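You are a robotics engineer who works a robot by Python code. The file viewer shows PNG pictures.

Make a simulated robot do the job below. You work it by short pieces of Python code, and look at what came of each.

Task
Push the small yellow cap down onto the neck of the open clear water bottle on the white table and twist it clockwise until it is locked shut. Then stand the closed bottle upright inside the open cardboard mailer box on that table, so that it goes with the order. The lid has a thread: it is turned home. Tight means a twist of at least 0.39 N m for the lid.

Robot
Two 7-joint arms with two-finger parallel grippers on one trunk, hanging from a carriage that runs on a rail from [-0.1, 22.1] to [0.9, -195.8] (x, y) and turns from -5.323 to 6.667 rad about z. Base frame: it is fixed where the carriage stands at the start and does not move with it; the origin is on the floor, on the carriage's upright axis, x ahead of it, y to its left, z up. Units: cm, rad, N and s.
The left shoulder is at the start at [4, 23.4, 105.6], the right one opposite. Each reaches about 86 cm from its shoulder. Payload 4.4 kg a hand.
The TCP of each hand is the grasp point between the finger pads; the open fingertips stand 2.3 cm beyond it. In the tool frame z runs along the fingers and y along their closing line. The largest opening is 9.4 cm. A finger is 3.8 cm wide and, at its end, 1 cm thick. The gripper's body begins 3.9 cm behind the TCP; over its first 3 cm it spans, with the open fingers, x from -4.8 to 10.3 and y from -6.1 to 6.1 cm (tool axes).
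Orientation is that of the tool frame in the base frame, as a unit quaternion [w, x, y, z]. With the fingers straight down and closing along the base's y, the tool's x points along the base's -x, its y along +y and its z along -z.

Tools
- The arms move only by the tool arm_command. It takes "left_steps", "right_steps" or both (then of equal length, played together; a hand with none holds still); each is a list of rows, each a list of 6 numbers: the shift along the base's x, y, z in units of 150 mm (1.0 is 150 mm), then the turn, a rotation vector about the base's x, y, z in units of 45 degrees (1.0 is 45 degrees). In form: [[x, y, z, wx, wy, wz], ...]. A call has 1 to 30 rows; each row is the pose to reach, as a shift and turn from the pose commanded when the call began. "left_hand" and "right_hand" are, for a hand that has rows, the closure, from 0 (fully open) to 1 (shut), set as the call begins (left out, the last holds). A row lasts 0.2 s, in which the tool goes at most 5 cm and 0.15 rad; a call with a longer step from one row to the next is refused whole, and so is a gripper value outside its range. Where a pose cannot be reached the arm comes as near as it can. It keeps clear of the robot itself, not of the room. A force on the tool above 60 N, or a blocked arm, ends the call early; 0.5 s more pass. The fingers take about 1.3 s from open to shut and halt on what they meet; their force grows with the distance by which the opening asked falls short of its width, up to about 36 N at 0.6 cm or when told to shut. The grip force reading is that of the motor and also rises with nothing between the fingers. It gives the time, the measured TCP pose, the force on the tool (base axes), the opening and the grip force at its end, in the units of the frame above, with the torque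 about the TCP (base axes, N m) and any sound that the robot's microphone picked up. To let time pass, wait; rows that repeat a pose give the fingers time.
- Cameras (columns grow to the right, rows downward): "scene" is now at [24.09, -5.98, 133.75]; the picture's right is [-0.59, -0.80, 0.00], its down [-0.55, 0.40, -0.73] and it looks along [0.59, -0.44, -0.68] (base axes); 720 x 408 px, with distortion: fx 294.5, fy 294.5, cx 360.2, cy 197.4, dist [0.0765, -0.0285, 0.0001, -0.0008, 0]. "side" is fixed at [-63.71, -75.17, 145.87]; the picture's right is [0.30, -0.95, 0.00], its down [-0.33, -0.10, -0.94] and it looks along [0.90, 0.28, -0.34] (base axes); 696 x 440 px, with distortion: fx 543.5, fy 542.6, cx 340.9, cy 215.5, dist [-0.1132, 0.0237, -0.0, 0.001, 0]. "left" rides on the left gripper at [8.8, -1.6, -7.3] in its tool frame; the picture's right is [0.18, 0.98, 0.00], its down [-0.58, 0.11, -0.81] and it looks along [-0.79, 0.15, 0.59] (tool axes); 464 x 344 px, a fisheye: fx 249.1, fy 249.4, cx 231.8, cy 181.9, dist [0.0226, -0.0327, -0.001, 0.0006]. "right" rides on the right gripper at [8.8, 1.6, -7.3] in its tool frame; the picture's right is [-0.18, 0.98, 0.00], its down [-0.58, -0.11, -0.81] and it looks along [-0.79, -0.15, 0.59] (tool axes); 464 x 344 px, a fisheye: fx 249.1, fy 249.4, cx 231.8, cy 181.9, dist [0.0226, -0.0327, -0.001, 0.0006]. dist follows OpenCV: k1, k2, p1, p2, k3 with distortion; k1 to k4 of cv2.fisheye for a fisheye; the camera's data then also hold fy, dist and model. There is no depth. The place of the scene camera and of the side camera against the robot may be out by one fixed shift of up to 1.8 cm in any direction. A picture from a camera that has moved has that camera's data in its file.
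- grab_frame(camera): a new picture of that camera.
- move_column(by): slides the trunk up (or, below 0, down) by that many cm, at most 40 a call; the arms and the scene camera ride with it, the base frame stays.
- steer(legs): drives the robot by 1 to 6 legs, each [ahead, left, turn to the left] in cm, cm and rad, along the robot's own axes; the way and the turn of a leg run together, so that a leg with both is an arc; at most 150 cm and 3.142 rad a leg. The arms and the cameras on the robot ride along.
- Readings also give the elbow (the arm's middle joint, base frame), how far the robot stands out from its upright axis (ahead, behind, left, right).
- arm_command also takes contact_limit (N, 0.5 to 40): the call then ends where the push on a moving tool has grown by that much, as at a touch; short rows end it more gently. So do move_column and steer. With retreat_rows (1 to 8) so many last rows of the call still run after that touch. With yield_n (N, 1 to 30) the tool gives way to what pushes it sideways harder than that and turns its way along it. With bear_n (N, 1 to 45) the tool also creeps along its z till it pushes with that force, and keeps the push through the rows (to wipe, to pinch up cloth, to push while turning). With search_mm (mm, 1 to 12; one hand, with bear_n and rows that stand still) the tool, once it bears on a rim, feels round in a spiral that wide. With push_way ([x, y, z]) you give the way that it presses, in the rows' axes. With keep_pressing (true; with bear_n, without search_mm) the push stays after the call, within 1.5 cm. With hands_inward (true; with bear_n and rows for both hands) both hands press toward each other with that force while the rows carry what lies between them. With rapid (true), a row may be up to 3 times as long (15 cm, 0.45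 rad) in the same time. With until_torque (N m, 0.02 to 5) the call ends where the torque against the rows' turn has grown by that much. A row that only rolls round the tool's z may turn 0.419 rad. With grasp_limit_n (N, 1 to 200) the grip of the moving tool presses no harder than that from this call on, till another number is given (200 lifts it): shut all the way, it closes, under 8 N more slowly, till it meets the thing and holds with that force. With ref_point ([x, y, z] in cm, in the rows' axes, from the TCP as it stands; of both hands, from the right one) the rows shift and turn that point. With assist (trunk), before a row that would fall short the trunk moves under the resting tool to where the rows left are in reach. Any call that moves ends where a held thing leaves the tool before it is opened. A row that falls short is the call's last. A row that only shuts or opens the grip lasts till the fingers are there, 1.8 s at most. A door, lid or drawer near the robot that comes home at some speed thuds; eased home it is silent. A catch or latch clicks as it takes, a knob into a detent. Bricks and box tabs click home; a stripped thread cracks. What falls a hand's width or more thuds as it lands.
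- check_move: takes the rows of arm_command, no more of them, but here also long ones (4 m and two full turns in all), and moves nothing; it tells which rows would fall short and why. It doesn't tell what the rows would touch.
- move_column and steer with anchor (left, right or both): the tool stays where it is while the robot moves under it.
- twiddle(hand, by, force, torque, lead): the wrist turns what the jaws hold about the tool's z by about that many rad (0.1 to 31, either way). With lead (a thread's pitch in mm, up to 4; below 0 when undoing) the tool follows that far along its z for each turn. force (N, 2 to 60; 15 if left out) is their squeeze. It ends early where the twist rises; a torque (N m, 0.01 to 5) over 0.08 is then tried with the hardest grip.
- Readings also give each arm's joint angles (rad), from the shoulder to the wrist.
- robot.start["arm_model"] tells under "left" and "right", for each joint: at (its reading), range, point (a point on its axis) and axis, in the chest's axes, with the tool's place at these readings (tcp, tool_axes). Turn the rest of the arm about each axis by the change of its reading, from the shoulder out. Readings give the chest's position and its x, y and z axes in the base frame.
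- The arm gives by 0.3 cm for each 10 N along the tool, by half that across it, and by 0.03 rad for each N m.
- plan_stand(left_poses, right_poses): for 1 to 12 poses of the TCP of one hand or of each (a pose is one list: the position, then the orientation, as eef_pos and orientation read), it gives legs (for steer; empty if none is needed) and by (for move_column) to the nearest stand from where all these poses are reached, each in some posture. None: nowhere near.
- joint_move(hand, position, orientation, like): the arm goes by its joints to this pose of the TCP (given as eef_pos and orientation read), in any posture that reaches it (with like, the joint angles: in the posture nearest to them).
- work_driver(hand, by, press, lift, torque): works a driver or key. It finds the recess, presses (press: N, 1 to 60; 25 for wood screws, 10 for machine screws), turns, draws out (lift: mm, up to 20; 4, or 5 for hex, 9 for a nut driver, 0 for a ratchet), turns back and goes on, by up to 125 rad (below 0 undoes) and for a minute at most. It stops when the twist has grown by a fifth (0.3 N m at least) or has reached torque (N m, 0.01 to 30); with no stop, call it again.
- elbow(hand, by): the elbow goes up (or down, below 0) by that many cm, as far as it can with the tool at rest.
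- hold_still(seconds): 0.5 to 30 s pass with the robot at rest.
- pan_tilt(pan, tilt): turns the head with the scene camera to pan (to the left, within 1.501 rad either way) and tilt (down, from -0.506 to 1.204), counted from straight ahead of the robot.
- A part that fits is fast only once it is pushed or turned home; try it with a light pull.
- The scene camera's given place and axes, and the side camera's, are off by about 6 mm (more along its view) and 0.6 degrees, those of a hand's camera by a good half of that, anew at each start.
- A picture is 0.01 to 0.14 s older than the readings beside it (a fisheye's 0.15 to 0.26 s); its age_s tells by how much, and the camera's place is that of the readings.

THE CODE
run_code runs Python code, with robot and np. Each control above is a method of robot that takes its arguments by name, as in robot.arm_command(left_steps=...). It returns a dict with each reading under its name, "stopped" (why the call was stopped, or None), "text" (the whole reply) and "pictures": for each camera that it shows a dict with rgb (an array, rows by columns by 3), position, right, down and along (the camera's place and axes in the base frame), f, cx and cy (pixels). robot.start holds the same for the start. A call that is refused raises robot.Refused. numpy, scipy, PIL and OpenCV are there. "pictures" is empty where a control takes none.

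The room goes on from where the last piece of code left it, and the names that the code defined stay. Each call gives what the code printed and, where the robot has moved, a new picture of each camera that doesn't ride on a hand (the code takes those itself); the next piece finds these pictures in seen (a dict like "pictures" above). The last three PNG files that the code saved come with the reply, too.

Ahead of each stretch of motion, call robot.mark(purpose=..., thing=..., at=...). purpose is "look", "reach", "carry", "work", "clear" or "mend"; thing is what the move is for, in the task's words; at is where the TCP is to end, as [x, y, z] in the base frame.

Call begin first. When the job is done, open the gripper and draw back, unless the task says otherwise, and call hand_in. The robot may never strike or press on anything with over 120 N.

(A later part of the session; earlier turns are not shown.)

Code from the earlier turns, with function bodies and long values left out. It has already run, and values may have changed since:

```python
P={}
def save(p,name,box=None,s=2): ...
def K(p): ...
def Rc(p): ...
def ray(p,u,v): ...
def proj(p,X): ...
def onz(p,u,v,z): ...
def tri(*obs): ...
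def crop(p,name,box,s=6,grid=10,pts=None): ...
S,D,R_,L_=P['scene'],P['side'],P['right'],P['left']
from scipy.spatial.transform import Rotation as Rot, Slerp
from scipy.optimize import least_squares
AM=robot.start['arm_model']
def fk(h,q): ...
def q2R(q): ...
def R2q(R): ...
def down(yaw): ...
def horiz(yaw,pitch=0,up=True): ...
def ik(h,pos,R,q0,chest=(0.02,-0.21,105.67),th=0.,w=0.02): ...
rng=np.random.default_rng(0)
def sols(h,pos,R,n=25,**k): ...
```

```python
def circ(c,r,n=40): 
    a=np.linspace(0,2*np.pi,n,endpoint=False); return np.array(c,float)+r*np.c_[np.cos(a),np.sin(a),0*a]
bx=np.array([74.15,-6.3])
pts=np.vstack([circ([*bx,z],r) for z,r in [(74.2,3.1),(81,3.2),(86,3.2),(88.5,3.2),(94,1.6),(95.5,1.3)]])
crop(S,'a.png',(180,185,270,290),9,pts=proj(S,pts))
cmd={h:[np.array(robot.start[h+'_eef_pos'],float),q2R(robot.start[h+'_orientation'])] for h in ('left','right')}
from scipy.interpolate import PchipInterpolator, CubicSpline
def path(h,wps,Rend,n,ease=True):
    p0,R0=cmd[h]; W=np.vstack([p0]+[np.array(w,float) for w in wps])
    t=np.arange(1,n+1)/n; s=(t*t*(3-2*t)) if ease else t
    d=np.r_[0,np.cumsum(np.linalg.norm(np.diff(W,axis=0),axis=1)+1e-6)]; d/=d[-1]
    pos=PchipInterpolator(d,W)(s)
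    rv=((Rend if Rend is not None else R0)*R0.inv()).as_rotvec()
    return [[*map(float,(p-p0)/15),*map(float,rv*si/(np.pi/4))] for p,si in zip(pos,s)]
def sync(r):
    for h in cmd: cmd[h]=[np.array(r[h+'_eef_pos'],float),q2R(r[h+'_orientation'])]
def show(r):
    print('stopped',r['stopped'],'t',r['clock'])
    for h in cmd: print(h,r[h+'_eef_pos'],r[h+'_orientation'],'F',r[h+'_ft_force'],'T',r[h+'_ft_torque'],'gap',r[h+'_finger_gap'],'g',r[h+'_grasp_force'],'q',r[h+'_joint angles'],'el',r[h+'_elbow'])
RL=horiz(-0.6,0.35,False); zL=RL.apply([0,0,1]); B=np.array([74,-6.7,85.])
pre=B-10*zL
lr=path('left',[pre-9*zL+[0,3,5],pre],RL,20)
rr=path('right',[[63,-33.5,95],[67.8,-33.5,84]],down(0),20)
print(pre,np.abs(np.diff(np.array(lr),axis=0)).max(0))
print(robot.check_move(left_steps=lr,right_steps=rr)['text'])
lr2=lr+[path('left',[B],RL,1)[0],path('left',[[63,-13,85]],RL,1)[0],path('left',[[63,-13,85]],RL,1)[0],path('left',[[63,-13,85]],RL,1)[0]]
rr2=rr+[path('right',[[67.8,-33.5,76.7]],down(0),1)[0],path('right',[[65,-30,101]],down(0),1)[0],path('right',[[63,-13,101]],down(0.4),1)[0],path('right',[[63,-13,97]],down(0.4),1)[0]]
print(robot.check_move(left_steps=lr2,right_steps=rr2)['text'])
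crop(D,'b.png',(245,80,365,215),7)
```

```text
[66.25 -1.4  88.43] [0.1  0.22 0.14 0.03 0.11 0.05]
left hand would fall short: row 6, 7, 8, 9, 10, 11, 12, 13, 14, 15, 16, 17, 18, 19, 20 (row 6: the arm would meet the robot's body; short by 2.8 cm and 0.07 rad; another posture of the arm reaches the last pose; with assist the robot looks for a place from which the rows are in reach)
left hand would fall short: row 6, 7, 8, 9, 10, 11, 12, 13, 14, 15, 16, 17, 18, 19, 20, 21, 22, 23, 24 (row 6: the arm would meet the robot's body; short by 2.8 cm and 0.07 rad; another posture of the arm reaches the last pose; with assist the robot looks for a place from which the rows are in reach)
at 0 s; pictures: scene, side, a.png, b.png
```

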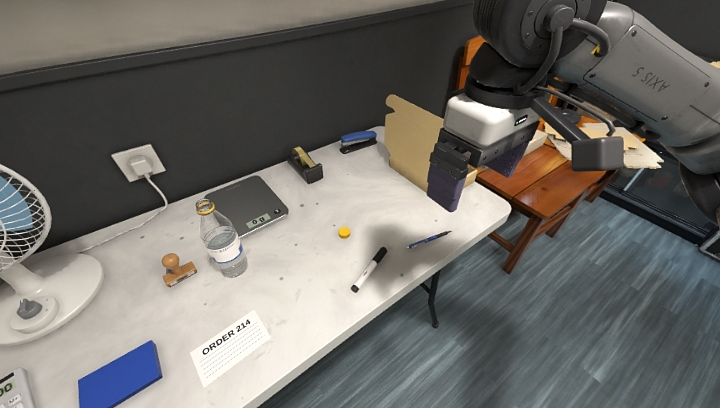

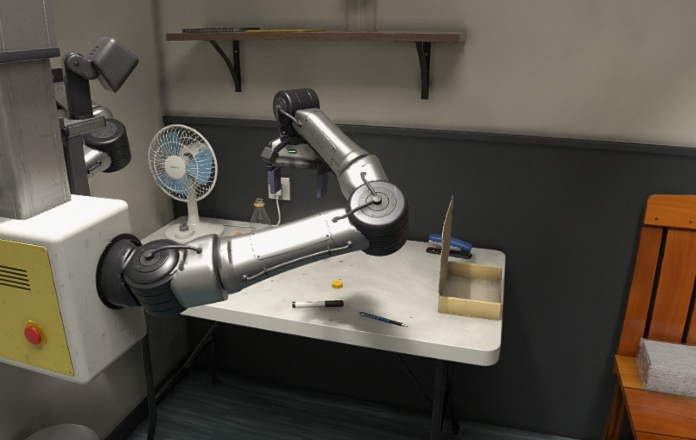

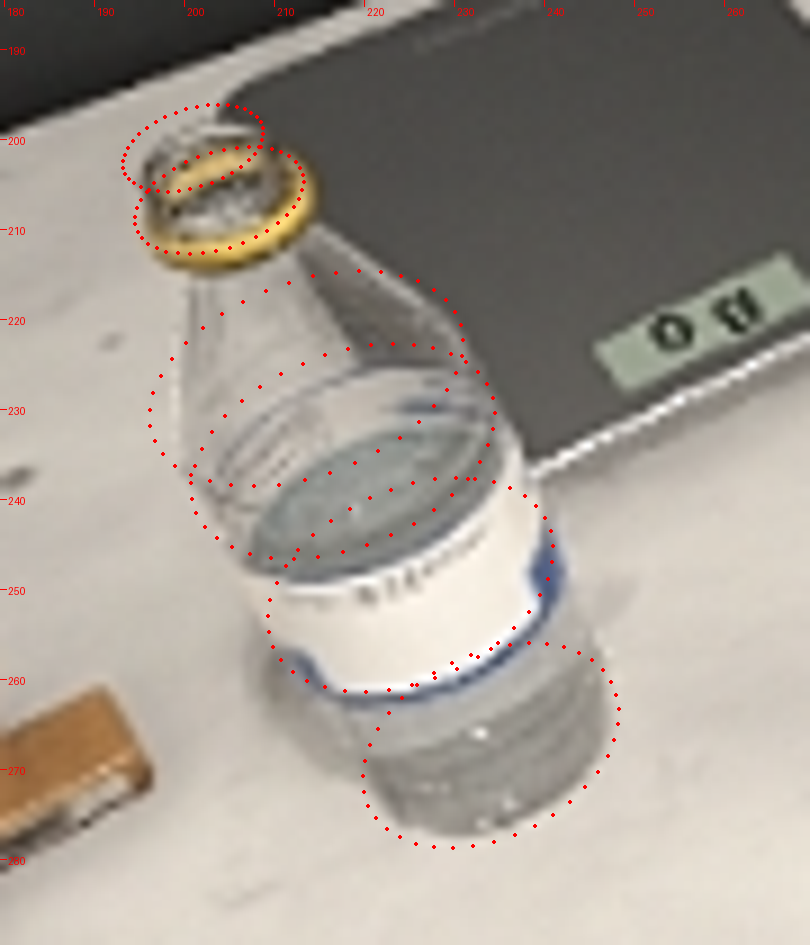

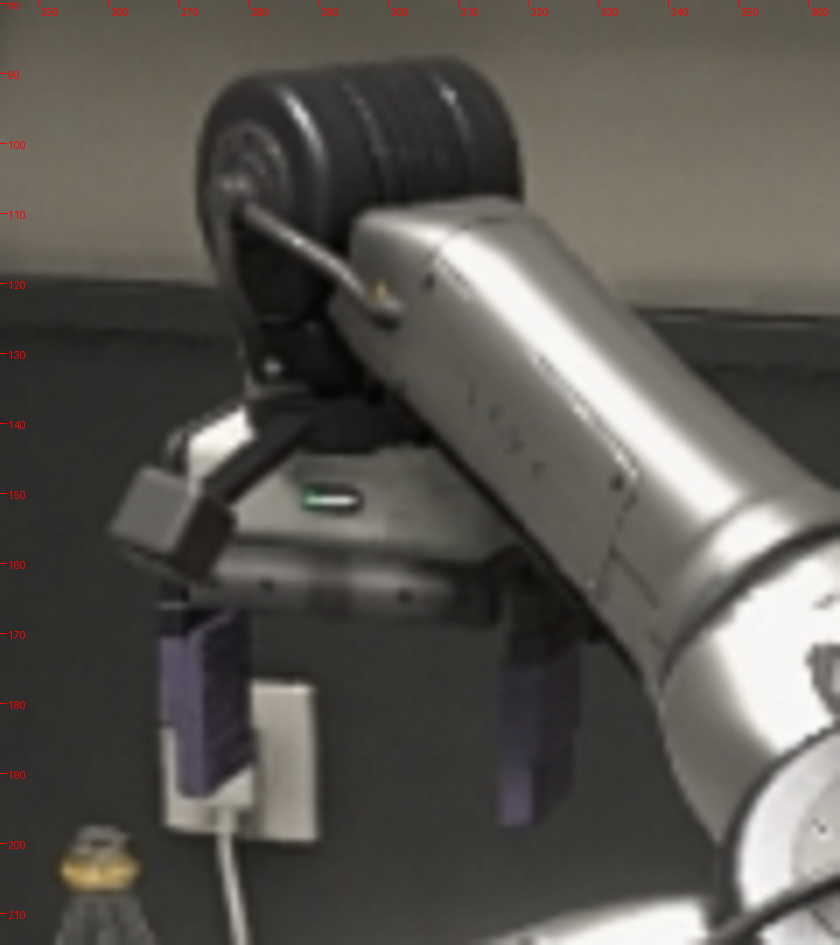

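```python
RL=horiz(-0.55,0.32,False); zL=RL.apply([0,0,1]); pre=B-10.5*zL
def path2(h,wps,Rs,n,ts=None):
    p0,R0=cmd[h]; W=np.vstack([p0]+[np.array(w,float) for w in wps]); V=np.vstack([np.zeros(3)]+[(R*R0.inv()).as_rotvec() for R in Rs])
    t=np.arange(1,n+1)/n; s=t*t*(3-2*t)*.7+.3*t
    d=np.r_[0,np.cumsum(np.hypot(np.linalg.norm(np.diff(W,axis=0),axis=1)/5,np.linalg.norm(np.diff(V,axis=0),axis=1)/.15)+1e-6)]; d/=d[-1]
    return np.c_[PchipInterpolator(d,W-p0)(s)/15,PchipInterpolator(d,V)(s)/(np.pi/4)].tolist()
for name,wps,Rs in [('a',[[62,36,113],pre-4*zL+[0,3,4],pre],[horiz(0,0.6,False),RL,RL]),
                    ('b',[[66,30,105],pre-2*zL+[0,5,4],pre],[horiz(0,0.5,False),RL,RL]),
                    ('c',[[55,36,100],pre-4*zL+[0,3,4],pre],[horiz(0,0.9,False),RL,RL]),
                    ('d',[[58,20,113],pre-4*zL+[0,3,4],pre],[horiz(-0.55,0.5,False),RL,RL])]:
    print(name,robot.check_move(left_steps=path2('left',wps,Rs,26))['text'])
q0=np.array(AM['left']['at'])
for like in ([1.1,0.1,-1.0,1.45,0.4,-0.9,0.5],[1.3,0.25,-1.5,1.45,0.5,-0.7,0.9],[0.8,0,-0.6,1.45,0.3,-1.1,0.2]):
    q,e,pts=ik('left',pre,RL,like); print(q,e,pts[3])
    for s in np.linspace(0,1,9):
        t,Rm,pp=fk('left',q0+(q-q0)*s); c=np.array([0,-.2,105.67]); print('   ',t+c,'wr',pp[5]+c,'el',pp[3]+c,'z',Rm[:,2])
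```

```text
a left hand would fall short: row 15, 16, 17, 18, 19, 20, 21, 22, 23, 24, 25, 26 (row 15: joint 2, 5 at its end (1 is at the shoulder); short by 3.1 cm and 0.07 rad; another posture of the arm reaches the last pose; with assist the robot looks for a place from which the rows are in reach)
b left hand would fall short: row 15, 16, 17, 18, 19, 20, 21, 22, 23, 24, 25, 26 (row 15: joint 2, 5 at its end (1 is at the shoulder); short by 3.1 cm and 0.087 rad; another posture of the arm reaches the last pose; with assist the robot looks for a place from which the rows are in reach)
c left hand would fall short: row 14, 15, 16, 17, 18, 19, 20, 21, 22, 23, 24, 25, 26 (row 14: the arm would meet the robot's body; short by 3.5 cm and 0.105 rad; another posture of the arm reaches the last pose; with assist the robot looks for a place from which the rows are in reach)
d left hand would fall short: row 11, 12, 13, 14, 15, 16, 17, 18, 19, 20, 21, 22, 23, 24, 25, 26 (row 11: the arm would meet the robot's body; short by 1.7 cm and 0.07 rad; another posture of the arm reaches the last pose; with assist the robot looks for a place from which the rows are in reach)
[ 0.88  0.28 -0.93  1.63  0.29 -0.81  0.59] 8.125266351715458e-06 [33.4  31.31 83.67]
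    [ 50.82  40.93 115.65] wr [ 50.81  40.92 131.85] el [ 37.99  13.87 118.69] z [ 0.  0. -1.]
    [ 46.99  50.52 120.44] wr [ 48.81  41.58 133.83] el [ 39.73  16.37 115.08] z [-0.11  0.55 -0.83]
    [ 43.32  53.97 129.76] wr [ 48.1   39.5  135.26] el [ 40.91  18.69 111.09] z [-0.3   0.89 -0.34]
    [ 43.    49.44 139.97] wr [ 48.92  35.12 135.24] el [ 41.49  20.86 106.76] z [-0.37  0.88  0.29]
    [ 47.53  37.95 145.94] wr [ 51.    29.11 132.82] el [ 41.42  22.92 102.17] z [-0.21  0.55  0.81]
    [ 55.61  23.03 143.39] wr [ 53.58  22.33 127.33] el [40.63 24.94 97.42] z [0.13 0.04 0.99]
    [ 63.7    9.29 130.95] wr [ 55.51  15.73 118.56] el [39.05 26.97 92.63] z [ 0.51 -0.4   0.77]
    [ 67.82   0.52 110.95] wr [ 55.49  10.22 106.9 ] el [36.64 29.08 87.97] z [ 0.76 -0.6   0.25]
    [65.48 -1.48 88.3 ] wr [52.37  6.55 93.41] el [33.38 31.32 83.67] z [ 0.81 -0.5  -0.31]
[ 1.16  0.41 -1.34  1.63  0.22 -0.72  1.06] 1.3296974351921609e-05 [36.93 35.33 92.13]
    [ 50.82  40.93 115.65] wr [ 50.81  40.92 131.85] el [ 37.99  13.87 118.69] z [ 0.  0. -1.]
    [ 45.31  50.77 123.66] wr [ 46.89  41.4  136.78] el [ 39.42  16.86 116.5 ] z [-0.1   0.58 -0.81]
    [ 39.34  52.72 135.77] wr [ 44.59  38.16 140.53] el [ 40.49  19.61 113.91] z [-0.32  0.9  -0.29]
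    [ 36.85  45.12 147.61] wr [ 44.51  32.03 141.93] el [ 41.2   22.17 110.93] z [-0.47  0.81  0.35]
    [ 40.21  30.2  153.57] wr [ 46.54  24.3  139.87] el [ 41.51  24.62 107.56] z [-0.39  0.36  0.85]
    [ 48.63  13.21 149.43] wr [ 49.84  16.52 133.62] el [ 41.35  27.07 103.86] z [-0.08 -0.2   0.98]
    [ 58.43   0.08 134.54] wr [ 53.    10.21 123.13] el [40.59 29.62 99.92] z [ 0.34 -0.62  0.71]
    [ 65.09  -5.1  112.25] wr [ 54.33   6.62 109.18] el [39.14 32.36 95.93] z [ 0.66 -0.72  0.19]
    [65.48 -1.48 88.3 ] wr [52.37  6.55 93.41] el [36.91 35.34 92.13] z [ 0.81 -0.5  -0.31]
[ 0.68  0.07 -0.58  1.63  0.29 -0.9   0.17] 5.345709199970355e-06 [29.59 24.32 78.14]
    [ 50.82  40.93 115.65] wr [ 50.81  40.92 131.85] el [ 37.99  13.87 118.69] z [ 0.  0. -1.]
    [ 48.44  49.67 117.99] wr [ 50.41  40.99 131.53] el [ 39.81  15.47 114.05] z [-0.12  0.54 -0.84]
    [ 46.64  53.55 124.84] wr [ 50.87  39.14 130.9 ] el [ 40.9   16.94 109.05] z [-0.26  0.89 -0.37]
    [ 47.96  50.75 132.99] wr [ 52.2   35.56 129.29] el [ 41.21  18.29 103.8 ] z [-0.26  0.94  0.23]
    [ 53.21  41.63 137.92] wr [ 54.1   30.61 126.08] el [40.69 19.53 98.39] z [-0.05  0.68  0.73]
    [ 60.78  28.58 135.79] wr [ 55.93  24.71 120.83] el [39.28 20.72 92.97] z [0.3  0.24 0.92]
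    [ 67.36  15.08 125.25] wr [ 56.84  18.38 113.39] el [36.96 21.89 87.66] z [ 0.65 -0.2   0.73]
    [ 69.56   4.39 108.08] wr [ 55.93  12.15 104.02] el [33.71 23.08 82.66] z [ 0.84 -0.48  0.25]
    [65.48 -1.48 88.3 ] wr [52.38  6.55 93.41] el [29.57 24.33 78.14] z [ 0.81 -0.5  -0.31]
at 0 s; pictures: scene, side
```

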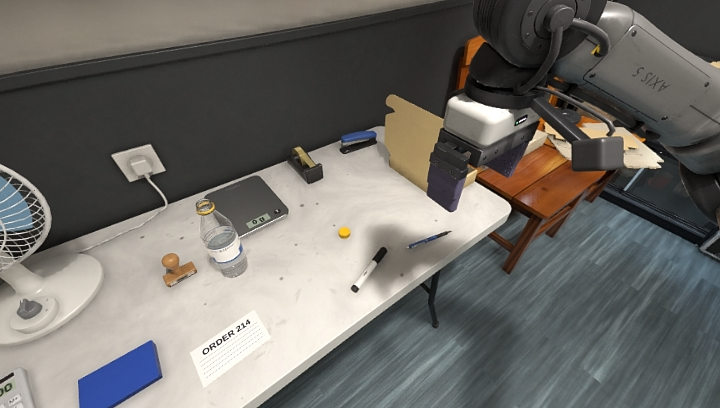

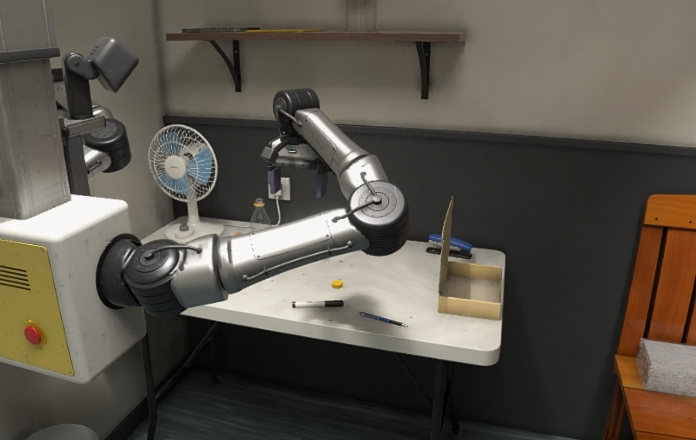

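```python
import time
o,d=ray(D,163,120); print('corner',[o+d*(x-o[0])/d[0] for x in (106,110)])
print('socket',tri((S,141,166),(D,277,190)))
print('fan top/edge', [ (lambda o,d:o+d*(x-o[0])/d[0])(*ray(D,u,v)) for u,v,x in [(175,165,84),(183,124,88),(149,162,88),(217,165,88)]])
c0=np.array([0.02,-.21,105.67])
def jrows(h,qs,n):
    p0,R0=cmd[h]; qs=np.array(qs); f=PchipInterpolator(np.linspace(0,1,len(qs)),qs); ss=np.linspace(0,1,200)
    F=[fk(h,f(s)) for s in ss]; Pp=np.array([a[0]+c0 for a in F]); Rr=Rot.from_matrix([a[1] for a in F])
    dl=np.linalg.norm(np.diff(Pp,axis=0),axis=1); dr=(Rr[1:]*Rr[:-1].inv()).magnitude()
    d=np.r_[0,np.cumsum(np.maximum(dl/5,dr/.15))]
    si=np.interp(np.arange(1,n+1)/n*d[-1],d,ss); F=[fk(h,f(s)) for s in si]
    return [[*((a[0]+c0-p0)/15),*((Rot.from_matrix(a[1])*R0.inv()).as_rotvec()/(np.pi/4))] for a in F],dl.sum(),dr.sum(),d[-1],Pp
t=time.time()
for w in ([50,41,100],[55,41,95],[60,30,100],[60,20,100],[55,25,95],[60,10,100],[50,30,95]):
    print(w,robot.check_move(left_steps=path('left',[w],None,10,False))['text'][:170])
print(time.time()-t)
```

```text
corner [array([106.  ,  46.54, 111.82]), array([110.  ,  49.4 , 111.01])]
socket (array([105.58,   1.46,  88.45]), [0.4, 0.4])
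fan top/edge [array([ 84.  ,  27.83, 101.45]), array([ 88.  ,  25.97, 114.42]), array([ 88.  ,  41.14, 100.57]), array([ 88.  ,  14.36, 101.41])]
[50, 41, 100] every row is in reach
[55, 41, 95] every row is in reach
[60, 30, 100] every row is in reach
[60, 20, 100] left hand would fall short: row 7, 8, 9, 10 (row 7: the arm would meet the robot's body; short by 2.3 cm and 0.0 rad; another posture of the arm reaches the last pose; wi
[55, 25, 95] left hand would fall short: row 8, 9, 10 (row 8: the arm would meet the robot's body; short by 2.6 cm and 0.0 rad; another posture of the arm reaches the last pose; with 
[60, 10, 100] left hand would fall short: row 4, 5, 6, 7, 8, 9, 10 (row 4: the arm would meet the robot's body; short by 1.7 cm and 0.0 rad; another posture of the arm reaches the last
[50, 30, 95] left hand would fall short: row 9, 10 (row 9: the arm would meet the robot's body; short by 0.8 cm and 0.0 rad; another posture of the arm reaches the last pose; with ass
0.4692354202270508
at 0 s; pictures: scene, side
```

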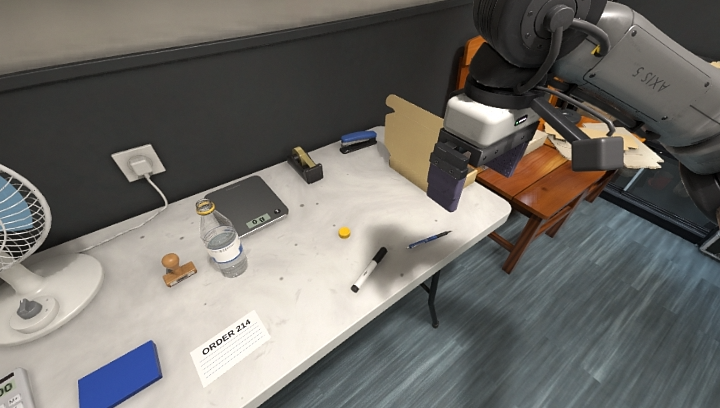

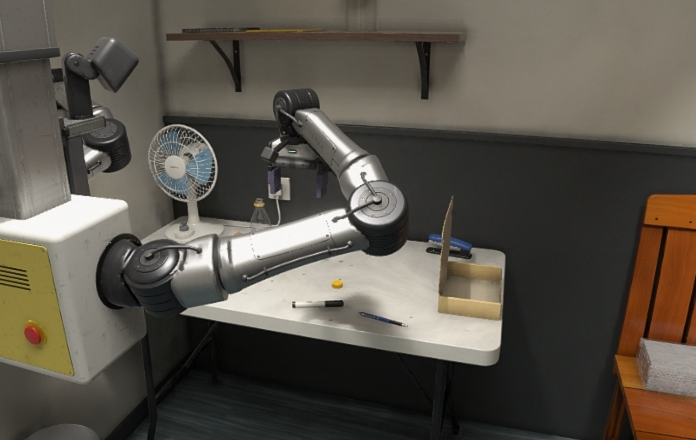

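```python
def poses(h,rows):
    p0,R0=cmd[h]; a=np.array(rows); return p0+a[:,:3]*15, Rot.from_rotvec(a[:,3:]*np.pi/4)*R0
def cost(rows):
    p,R=poses('left',[[0]*6]+rows); dl=np.linalg.norm(np.diff(p,axis=0),axis=1); dr=(R[1:]*R[:-1].inv()).magnitude()
    return dl.sum(),dr.sum(),dl.max(),dr.max()
def mk(x,n=30):
    return path2('left',[x[0:3],x[5:8],pre],[horiz(x[3],x[4],False),horiz(x[8],x[9],False),RL],n)
good=[];t=time.time();N=0
from collections import Counter
why=Counter()
while time.time()-t<50:
    x=rng.uniform([52,22,95,-0.6,-0.3, 58,4,92,-0.9,-0.6],[70,36,115,0.3,0.9, 70,24,112,0.0,0.3]);N+=1
    rows=mk(x); tx=robot.check_move(left_steps=rows)['text']
    if tx.startswith('every'): good.append((cost(rows),x,tx))
    else: why[tx.split(': ')[2][:30]]+=1
good.sort(key=lambda g:g[0][0]/33+g[0][1])
print(N,len(good),why.most_common(5))
for g in good[:12]: print(np.array(g[0]),g[1],g[2][:100])
```

```text
323 0 [("the arm would meet the robot's", 130), ('joint 3, 5 at its end (1 is at', 71), ('joint 2, 5 at its end (1 is at', 55), ('joint 2, 3 at its end (1 is at', 47), ('joint 2, 3, 5 at its end (1 is', 10)]
at 0 s; pictures: scene, side
```

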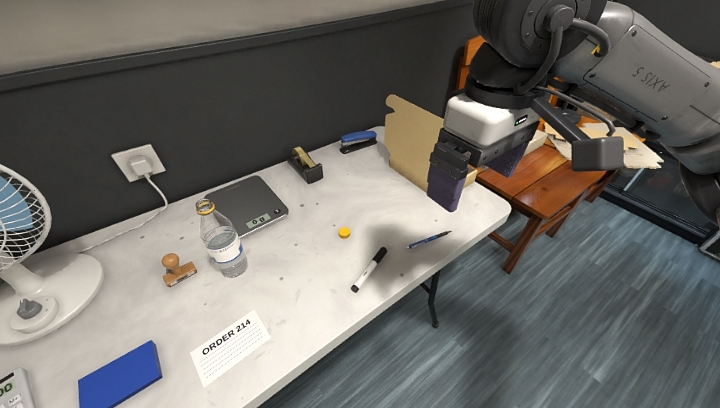

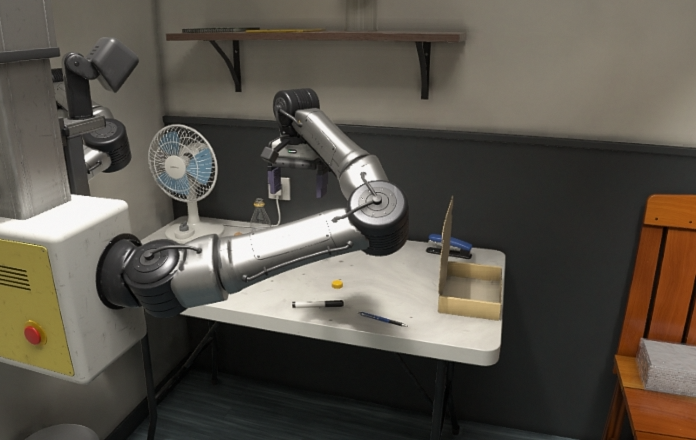

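```python
robot.mark(purpose='reach',thing='open clear water bottle',at=[73.2,-6.4,85.2])
r=robot.steer(legs=[[0.24,-32,0],[0,0,0.3]]); show(r); sync(r)
print(r['robot x, y, heading'],r['chest position'],r['chest axes'])
P1={c:robot.grab_frame(camera=c)['pictures'][c] for c in ['scene','side','left','right']}
save(P1['left'],'a.png'); save(P1['right'],'b.png')
```

```text
stopped None t 3.3
left [36.54, 22.25, 115.6] [0.002, -0.15, 0.989, 0.0] F [-0.8, -0.4, -0.9] T [-0.01, 0.01, 0.02] gap 9.4 g 0.1 q [1.915, -0.333, 1.316, 1.457, 1.267, 1.958, 1.913] el [32.25, -7.66, 118.79]
right [47.37, -53.55, 113.17] [0.0, -0.15, 0.989, 0.0] F [0.0, 0.3, -0.3] T [0.0, 0.02, 0.01] gap 9.42 g 0.1 q [2.042, 1.15, -1.414, 1.993, -1.121, 2.011, -2.182] el [35.93, -80.36, 114.26]
[-0.1, -31.89, 0.301] [0.19, -32.28, 105.7] [[0.9551, 0.2963, -0.0001], [-0.2963, 0.9551, -0.0002], [0.0, 0.0002, 1.0]]
at 3 s; pictures: scene, side, a.png, b.png
```

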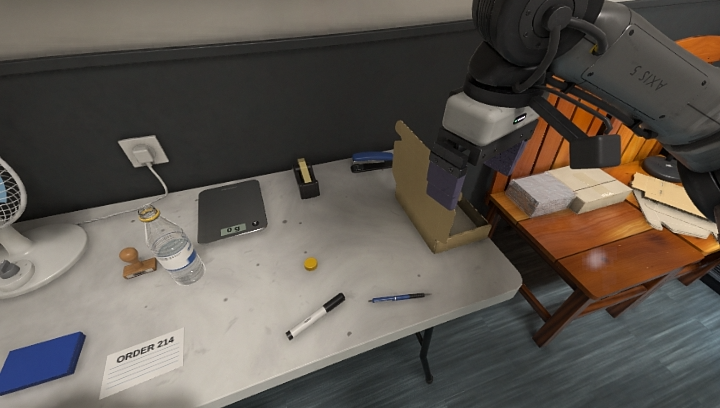

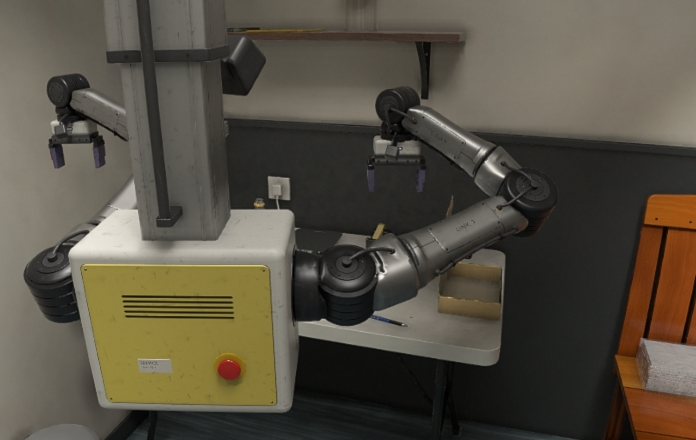

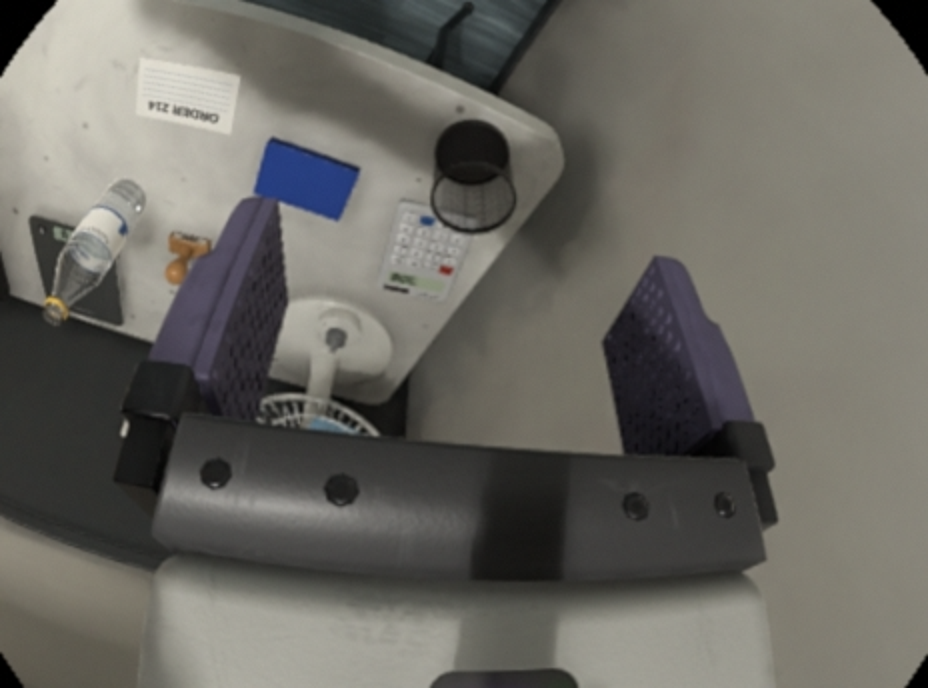

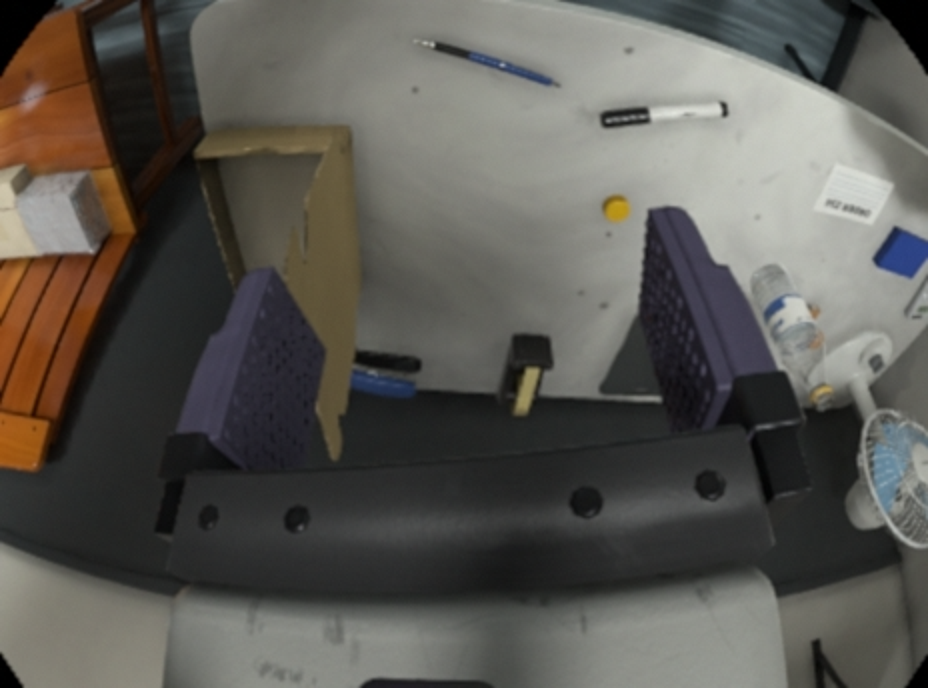

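```python
S1,R1,L1=P1['scene'],P1['right'],P1['left']
print('ring',tri((L1,28.3,153.7),(R1,410,197)),tri((S,205.2,207.8),(S1,149.5,215.5)),tri((L1,28.3,153.7),(R1,410,197),(S,205.2,207.8),(S1,149.5,215.5),(D,258.7,203.5)))
print('base',onz(L1,63,99.5,74.3),onz(R1,385.5,141,74.3))
print('cap',tri((R_,257.8,122.3),(R1,308.3,104.8)),tri((S,344,230.8),(S1,310.5,262.8)))
print('spots',tri((R_,277.5,162.3),(R1,302,152.7)),tri((R_,225.3,53.7),(R1,314.3,24.7)),tri((R_,150,101.3),(R1,207.5,44.7)))
print('marker',onz(S1,288,336,75),onz(S1,343,296,75))
print('box',onz(R1,175,63,74.3),onz(R1,103,66,74.3),onz(S1,434,253.5,74.3),onz(S1,488,238,74.3), 'rim',tri((R1,97.5,78),(S1,491.5,226),(D,499.5,303)))
ch=dict(chest=r['chest position'],th=0.301)
for yaw in (-0.2,-0.35,-0.5):
    RL=horiz(yaw,0.32,False); zL=RL.apply([0,0,1]); q=[1.3,0.4,-1.5,1.7,0.4,-0.6,1.0]
    for pos in (B-19*zL,B-0.9*zL,np.array([63,-22,85])):
        q,e,pts=ik('left',pos,RL,q,**ch); print(yaw,pos,q,round(e,3),'el',pts[3],'wr',pts[5])
for pos,yaw in (([67.8,-33.5,76.7],0.3),([63,-22,101],0.3),([63,-22,101],0.8),([63,-22,97],0.8),([72,-70.5,97],0)):
    q,e,pts=ik('right',pos,down(yaw),AM['right']['at'],**ch); print(pos,q,round(e,2),pts[3])
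print(S1['position'])
crop(L1,'a.png',(10,80,100,170),9); crop(R1,'b.png',(350,120,440,210),9); crop(S1,'c.png',(120,195,220,295),8)
```

```text
ring (array([75.35, -7.14, 93.82]), [0.16, 0.16]) (array([75.48, -6.41, 92.5 ]), [0.05, 0.05]) (array([74.84, -6.77, 93.78]), [0.23, 0.73, 0.66, 0.65, 0.67])
base [75.63 -7.37 74.3 ] [76.16 -5.83 74.3 ]
cap (array([ 68.85, -33.62,  74.89]), [0.0, 0.0]) (array([ 68.18, -33.2 ,  73.92]), [0.01, 0.01])
spots (array([ 85.3 , -29.57,  74.13]), [0.04, 0.04]) (array([ 50.48, -37.78,  74.19]), [0.04, 0.04]) (array([ 58.03, -56.95,  74.19]), [0.09, 0.09])
marker [ 52.47 -25.67  75.  ] [ 56.78 -37.96  75.  ]
box [ 62.33 -63.27  74.3 ] [ 62.85 -79.3   74.3 ] [ 60.6  -62.37  74.3 ] [ 60.49 -77.8   74.3 ] rim (array([ 61.74, -77.83,  79.28]), [1.04, 1.16, 0.14])
-0.2 [56.32 -3.12 90.98] [ 1.22  0.75 -1.39  1.9   0.28 -0.7   1.12] 0.0 el [16.88 21.73 96.04] wr [41.25 -0.07 96.08]
-0.2 [73.16 -6.53 85.28] [ 1.28  0.29 -1.49  1.09  0.36 -0.35  1.03] 0.0 el [28.4   9.28 95.36] wr [58.09 -3.48 90.39]
-0.2 [ 63 -22  85] [ 1.13  0.23 -1.42  1.56  0.04 -0.85  1.22] 0.0 el [27.63  6.68 90.17] wr [ 47.93 -18.95  90.1 ]
-0.35 [57.06 -0.52 90.98] [ 1.32  0.81 -1.5   1.8   0.47 -0.42  0.98] 0.0 el [15.77 23.19 98.97] wr [42.61  4.75 96.08]
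-0.35 [73.2  -6.41 85.28] [ 1.39  0.3  -1.71  1.03  0.58 -0.12  0.97] 0.0 el [29.05  9.73 98.66] wr [58.75 -1.14 90.39]
-0.35 [ 63 -22  85] [ 1.19  0.28 -1.49  1.55  0.12 -0.67  1.2 ] 0.0 el [27.7   8.37 92.21] wr [ 48.56 -16.73  90.1 ]
-0.5 [58.17  1.95 90.98] [ 1.59  0.8  -1.86  1.67  0.54 -0.07  1.03] 0.0 el [ 16.61  23.39 105.2 ] wr [44.68  9.31 96.08]
-0.5 [73.25 -6.29 85.28] [ 1.16  0.26 -1.15  0.94  1.62 -0.37 -0.59] 0.0 el [27.83  7.96 92.  ] wr [59.76  1.09 90.4 ]
-0.5 [ 63 -22  85] [ 0.74  0.09 -0.79  1.53  0.52 -0.73  0.09] 0.0 el [22.48  0.44 79.57] wr [ 49.51 -14.63  90.11]
[67.8, -33.5, 76.7] [ 1.43  0.51 -1.7   1.19 -1.61  1.34 -2.45] 0.0 [ 47.85 -58.29 100.43]
[63, -22, 101] [ 1.77  0.3  -1.59  1.17 -1.41  1.69 -2.27] 0.0 [ 47.71 -50.59 112.96]
[63, -22, 101] [ 1.76  0.3  -1.57  1.17 -1.42  1.69 -2.76] 0.0 [ 47.76 -50.58 112.71]
[63, -22, 97] [ 1.71  0.32 -1.59  1.2  -1.46  1.64 -2.75] 0.0 [ 48.13 -51.01 110.65]
[72, -70.5, 97] [ 1.76  1.05 -1.66  1.05 -1.53  1.68 -2.85] 0.0 [ 40.15 -76.84 109.41]
[ 24.95 -30.75 133.75]
at 3 s; pictures: a.png, b.png, c.png
```

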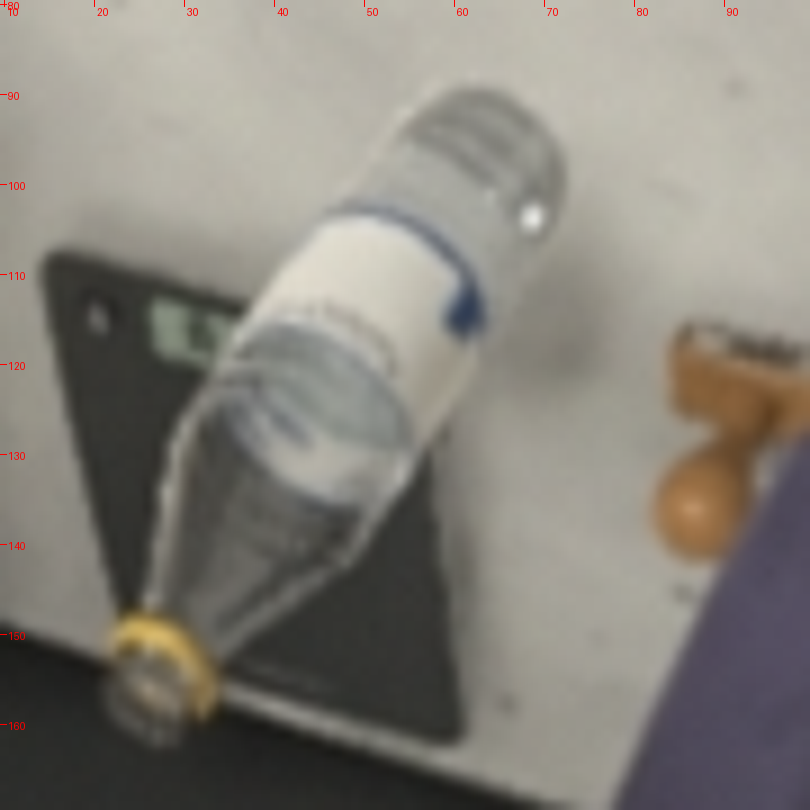

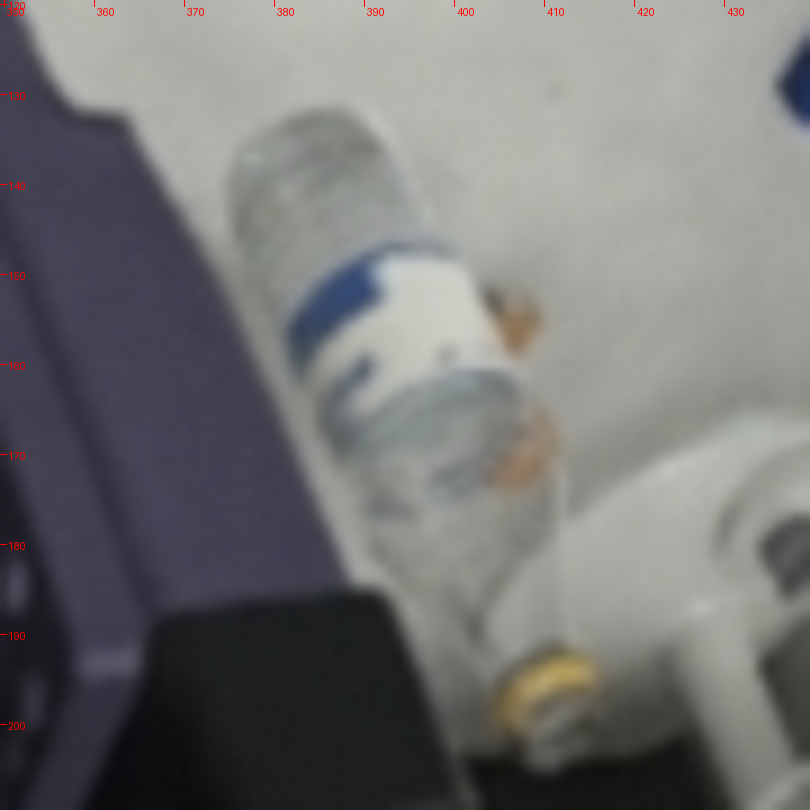

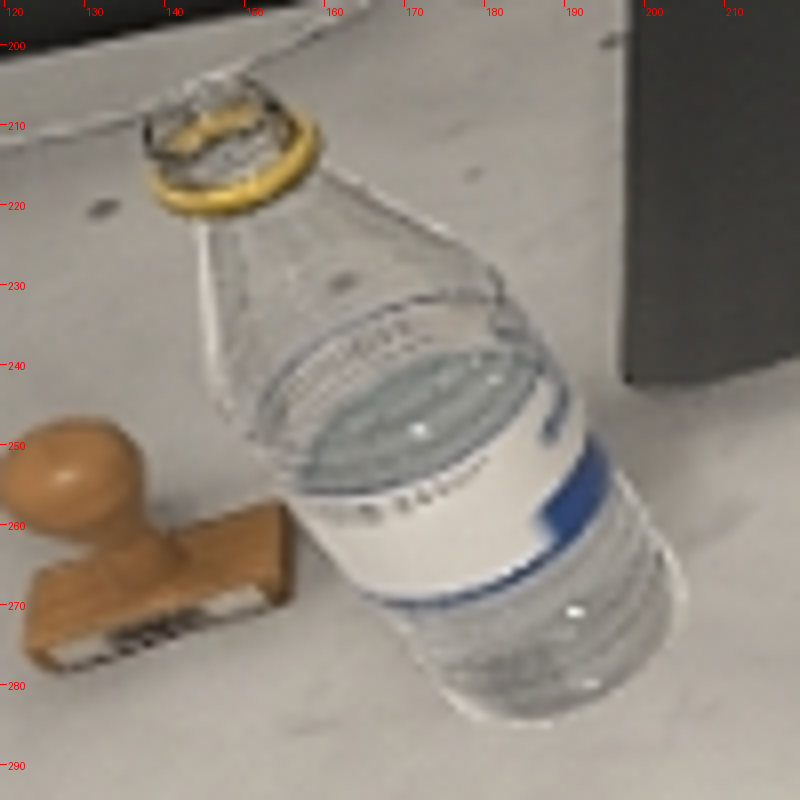

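```python
B=np.array([75.3,-6.9,84.8])
RL=horiz(-0.25,0.33,False); zL=RL.apply([0,0,1])
pre=B-21*zL+[0,0,2]
q,e,pts=ik('left',pre,RL,[1.2,0.7,-1.3,1.85,0.35,-0.7,1.0],**ch); print(pre,q,e,pts[3])
robot.mark(purpose='reach',thing='open clear water bottle',at=(B-0.9*zL).round(1).tolist())
try:
    r=robot.joint_move(hand='left',position=pre.tolist(),orientation=R2q(RL),like=q.tolist()); show(r); sync(r)
    L2=robot.grab_frame(camera='left')['pictures']['left']; save(L2,'a.png')
except robot.Refused as ex: print('refused',ex)
```

```text
[56.05 -1.98 93.6 ] [ 1.24  0.78 -1.33  1.9   0.46 -0.67  0.96] 4.864400463150113e-06 [16.01 22.55 96.95]
stopped None t 9.2
left [56.08, -2.03, 93.65] [0.577, 0.101, 0.807, -0.073] F [-0.4, 0.3, 0.8] T [0.01, 0.0, -0.02] gap 9.4 g 0.0 q [1.293, 0.789, -1.401, 1.906, 0.429, -0.648, 1.033] el [16.07, 22.71, 98.68]
right [47.38, -53.45, 113.12] [0.0, -0.15, 0.989, 0.0] F [0.1, 0.1, 0.1] T [0.01, 0.03, -0.01] gap 9.42 g 0.1 q [2.042, 1.15, -1.412, 1.993, -1.121, 2.011, -2.182] el [35.93, -80.36, 114.26]
at 9 s; pictures: scene, side, a.png
```

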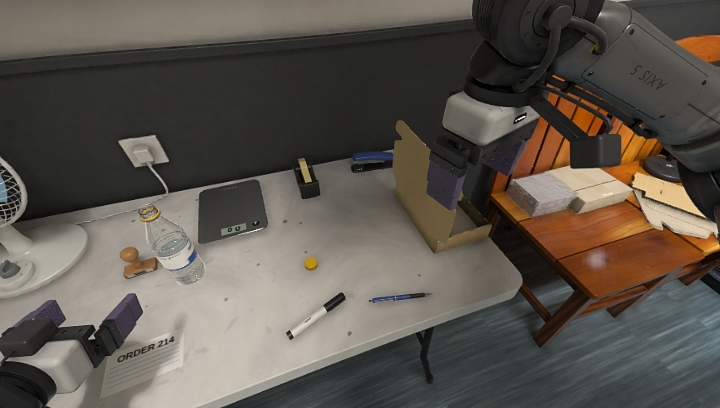

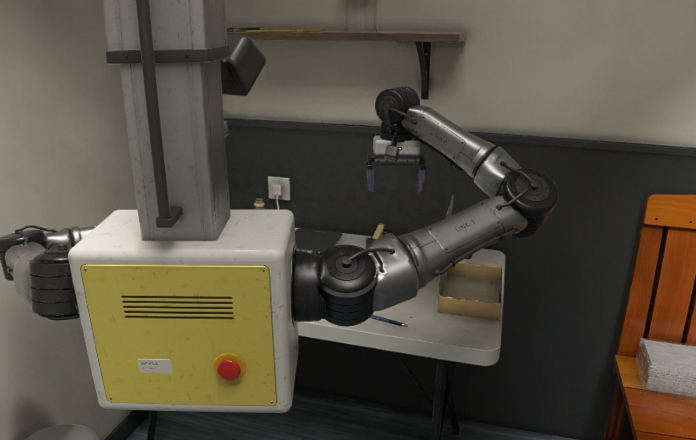

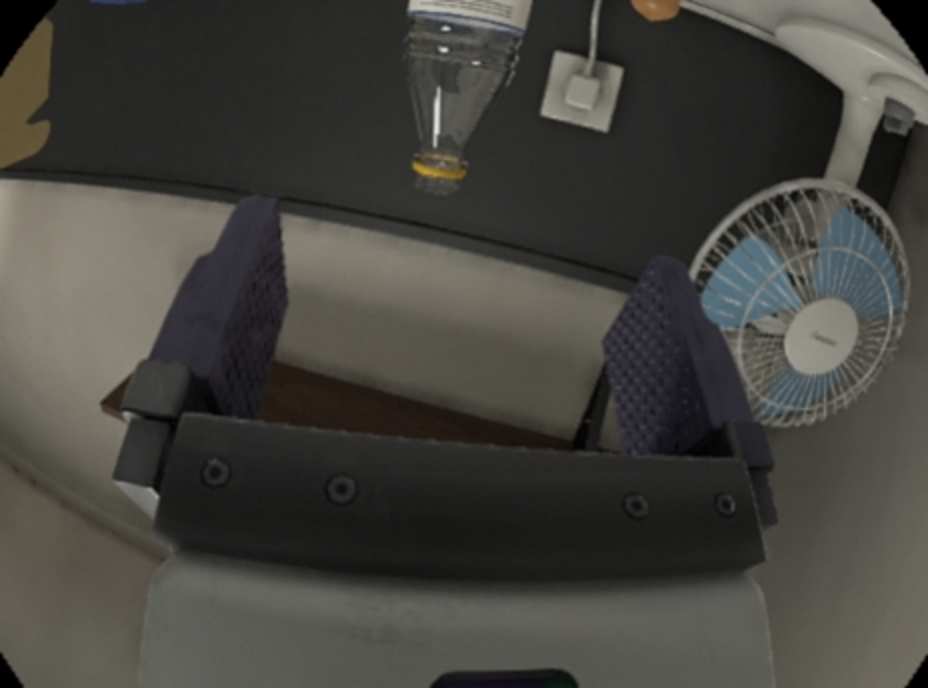

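```python
crop(L2,'a.png',(185,0,285,105),9)
print(tri((L2,219.8,84),(L1,28.3,153.7),(R1,410,197)),tri((L2,219.8,84),(L1,28.3,153.7)))
def onplane(p,u,v,c):
    o,d=ray(p,u,v); n=np.array([c[0]-o[0],c[1]-o[1],0]); return o+d*(n@n)/(n@d)
for u,v in [(203.5,5),(264,9),(203,27),(257,36),(206,82),(233.5,86),(218.5,96),(219.8,84)]: print((u,v),onplane(L2,u,v,B))
```

```text
(array([75.24, -7.05, 94.01]), [0.28, 0.26, 0.22]) (array([74.59, -6.78, 94.1 ]), [0.0, 0.0])
(203.5, 5) [ 74.64 -10.21  85.15]
(264, 9) [75.94 -3.68 84.42]
(203, 27) [74.71 -9.85 87.77]
(257, 36) [75.91 -3.81 87.78]
(206, 82) [74.97 -8.54 94.27]
(233.5, 86) [75.62 -5.3  94.23]
(218.5, 96) [75.31 -6.83 95.77]
(219.8, 84) [75.3  -6.92 94.26]
at 9 s; pictures: a.png
```

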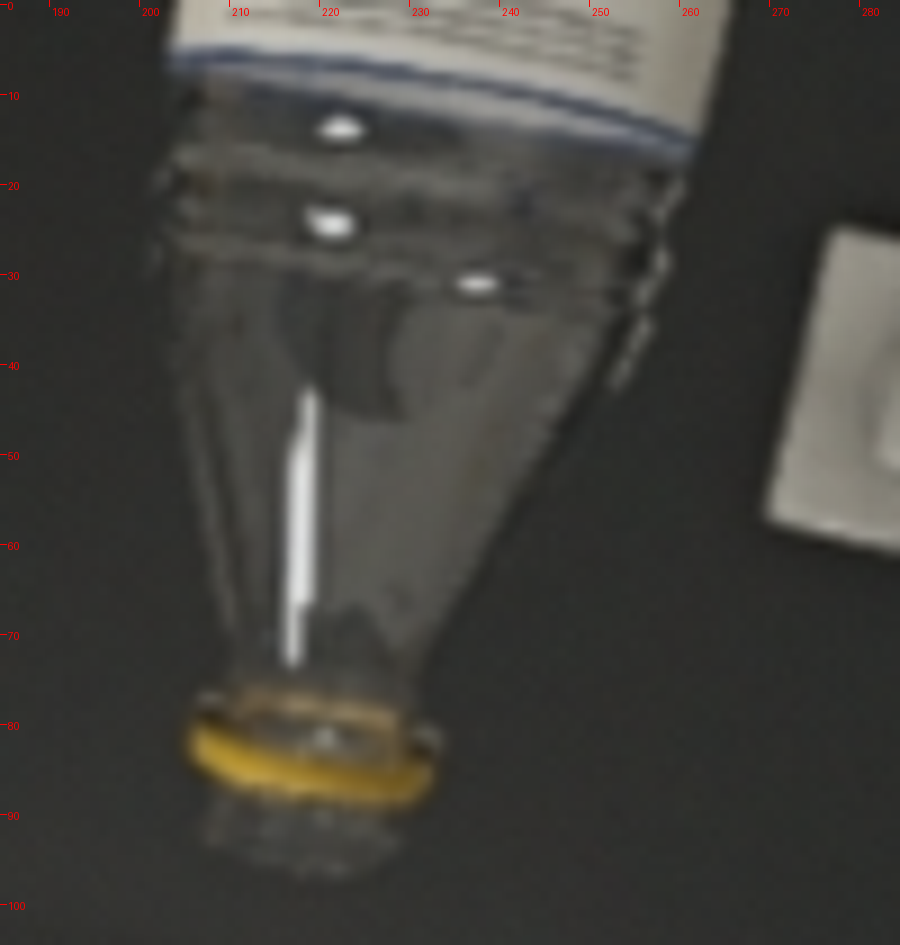

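```python
B=np.array([75.1,-6.9,84.8]); G=B-1.0*zL
lr=path('left',[B-9*zL+[0,0,-0.5],G],RL,16)
rr=path('right',[[65,-36,96],[68.6,-33.6,82.5]],down(0.3),16)
tx=robot.check_move(left_steps=lr,right_steps=rr)['text']; print(tx)
if tx.startswith('every'):
    robot.mark(purpose='reach',thing='open clear water bottle and small yellow cap',at=G.round(1).tolist())
    r=robot.arm_command(left_steps=lr,right_steps=rr,left_hand=0,right_hand=0.4); show(r); sync(r)
    L3=robot.grab_frame(camera='left')['pictures']['left']; save(L3,'a.png')
    R3=robot.grab_frame(camera='right')['pictures']['right']; save(R3,'b.png'); r3=r
```

```text
every row is in reach
stopped None t 12.9
left [74.13, -6.66, 85.04] [0.577, 0.101, 0.807, -0.073] F [1.1, -0.3, 0.2] T [0.01, 0.0, 0.05] gap 9.4 g 0.1 q [1.304, 0.264, -1.525, 1.007, 0.532, -0.26, 0.883] el [28.94, 8.9, 95.85]
right [68.61, -33.61, 82.69] [0.0, -0.15, 0.989, 0.0] F [-0.7, -0.4, -0.2] T [0.04, -0.01, -0.03] gap 5.6 g 0.1 q [1.545, 0.522, -1.735, 1.204, -1.529, 1.398, -2.463] el [48.27, -58.53, 104.22]
at 13 s; pictures: scene, side, a.png, b.png
```

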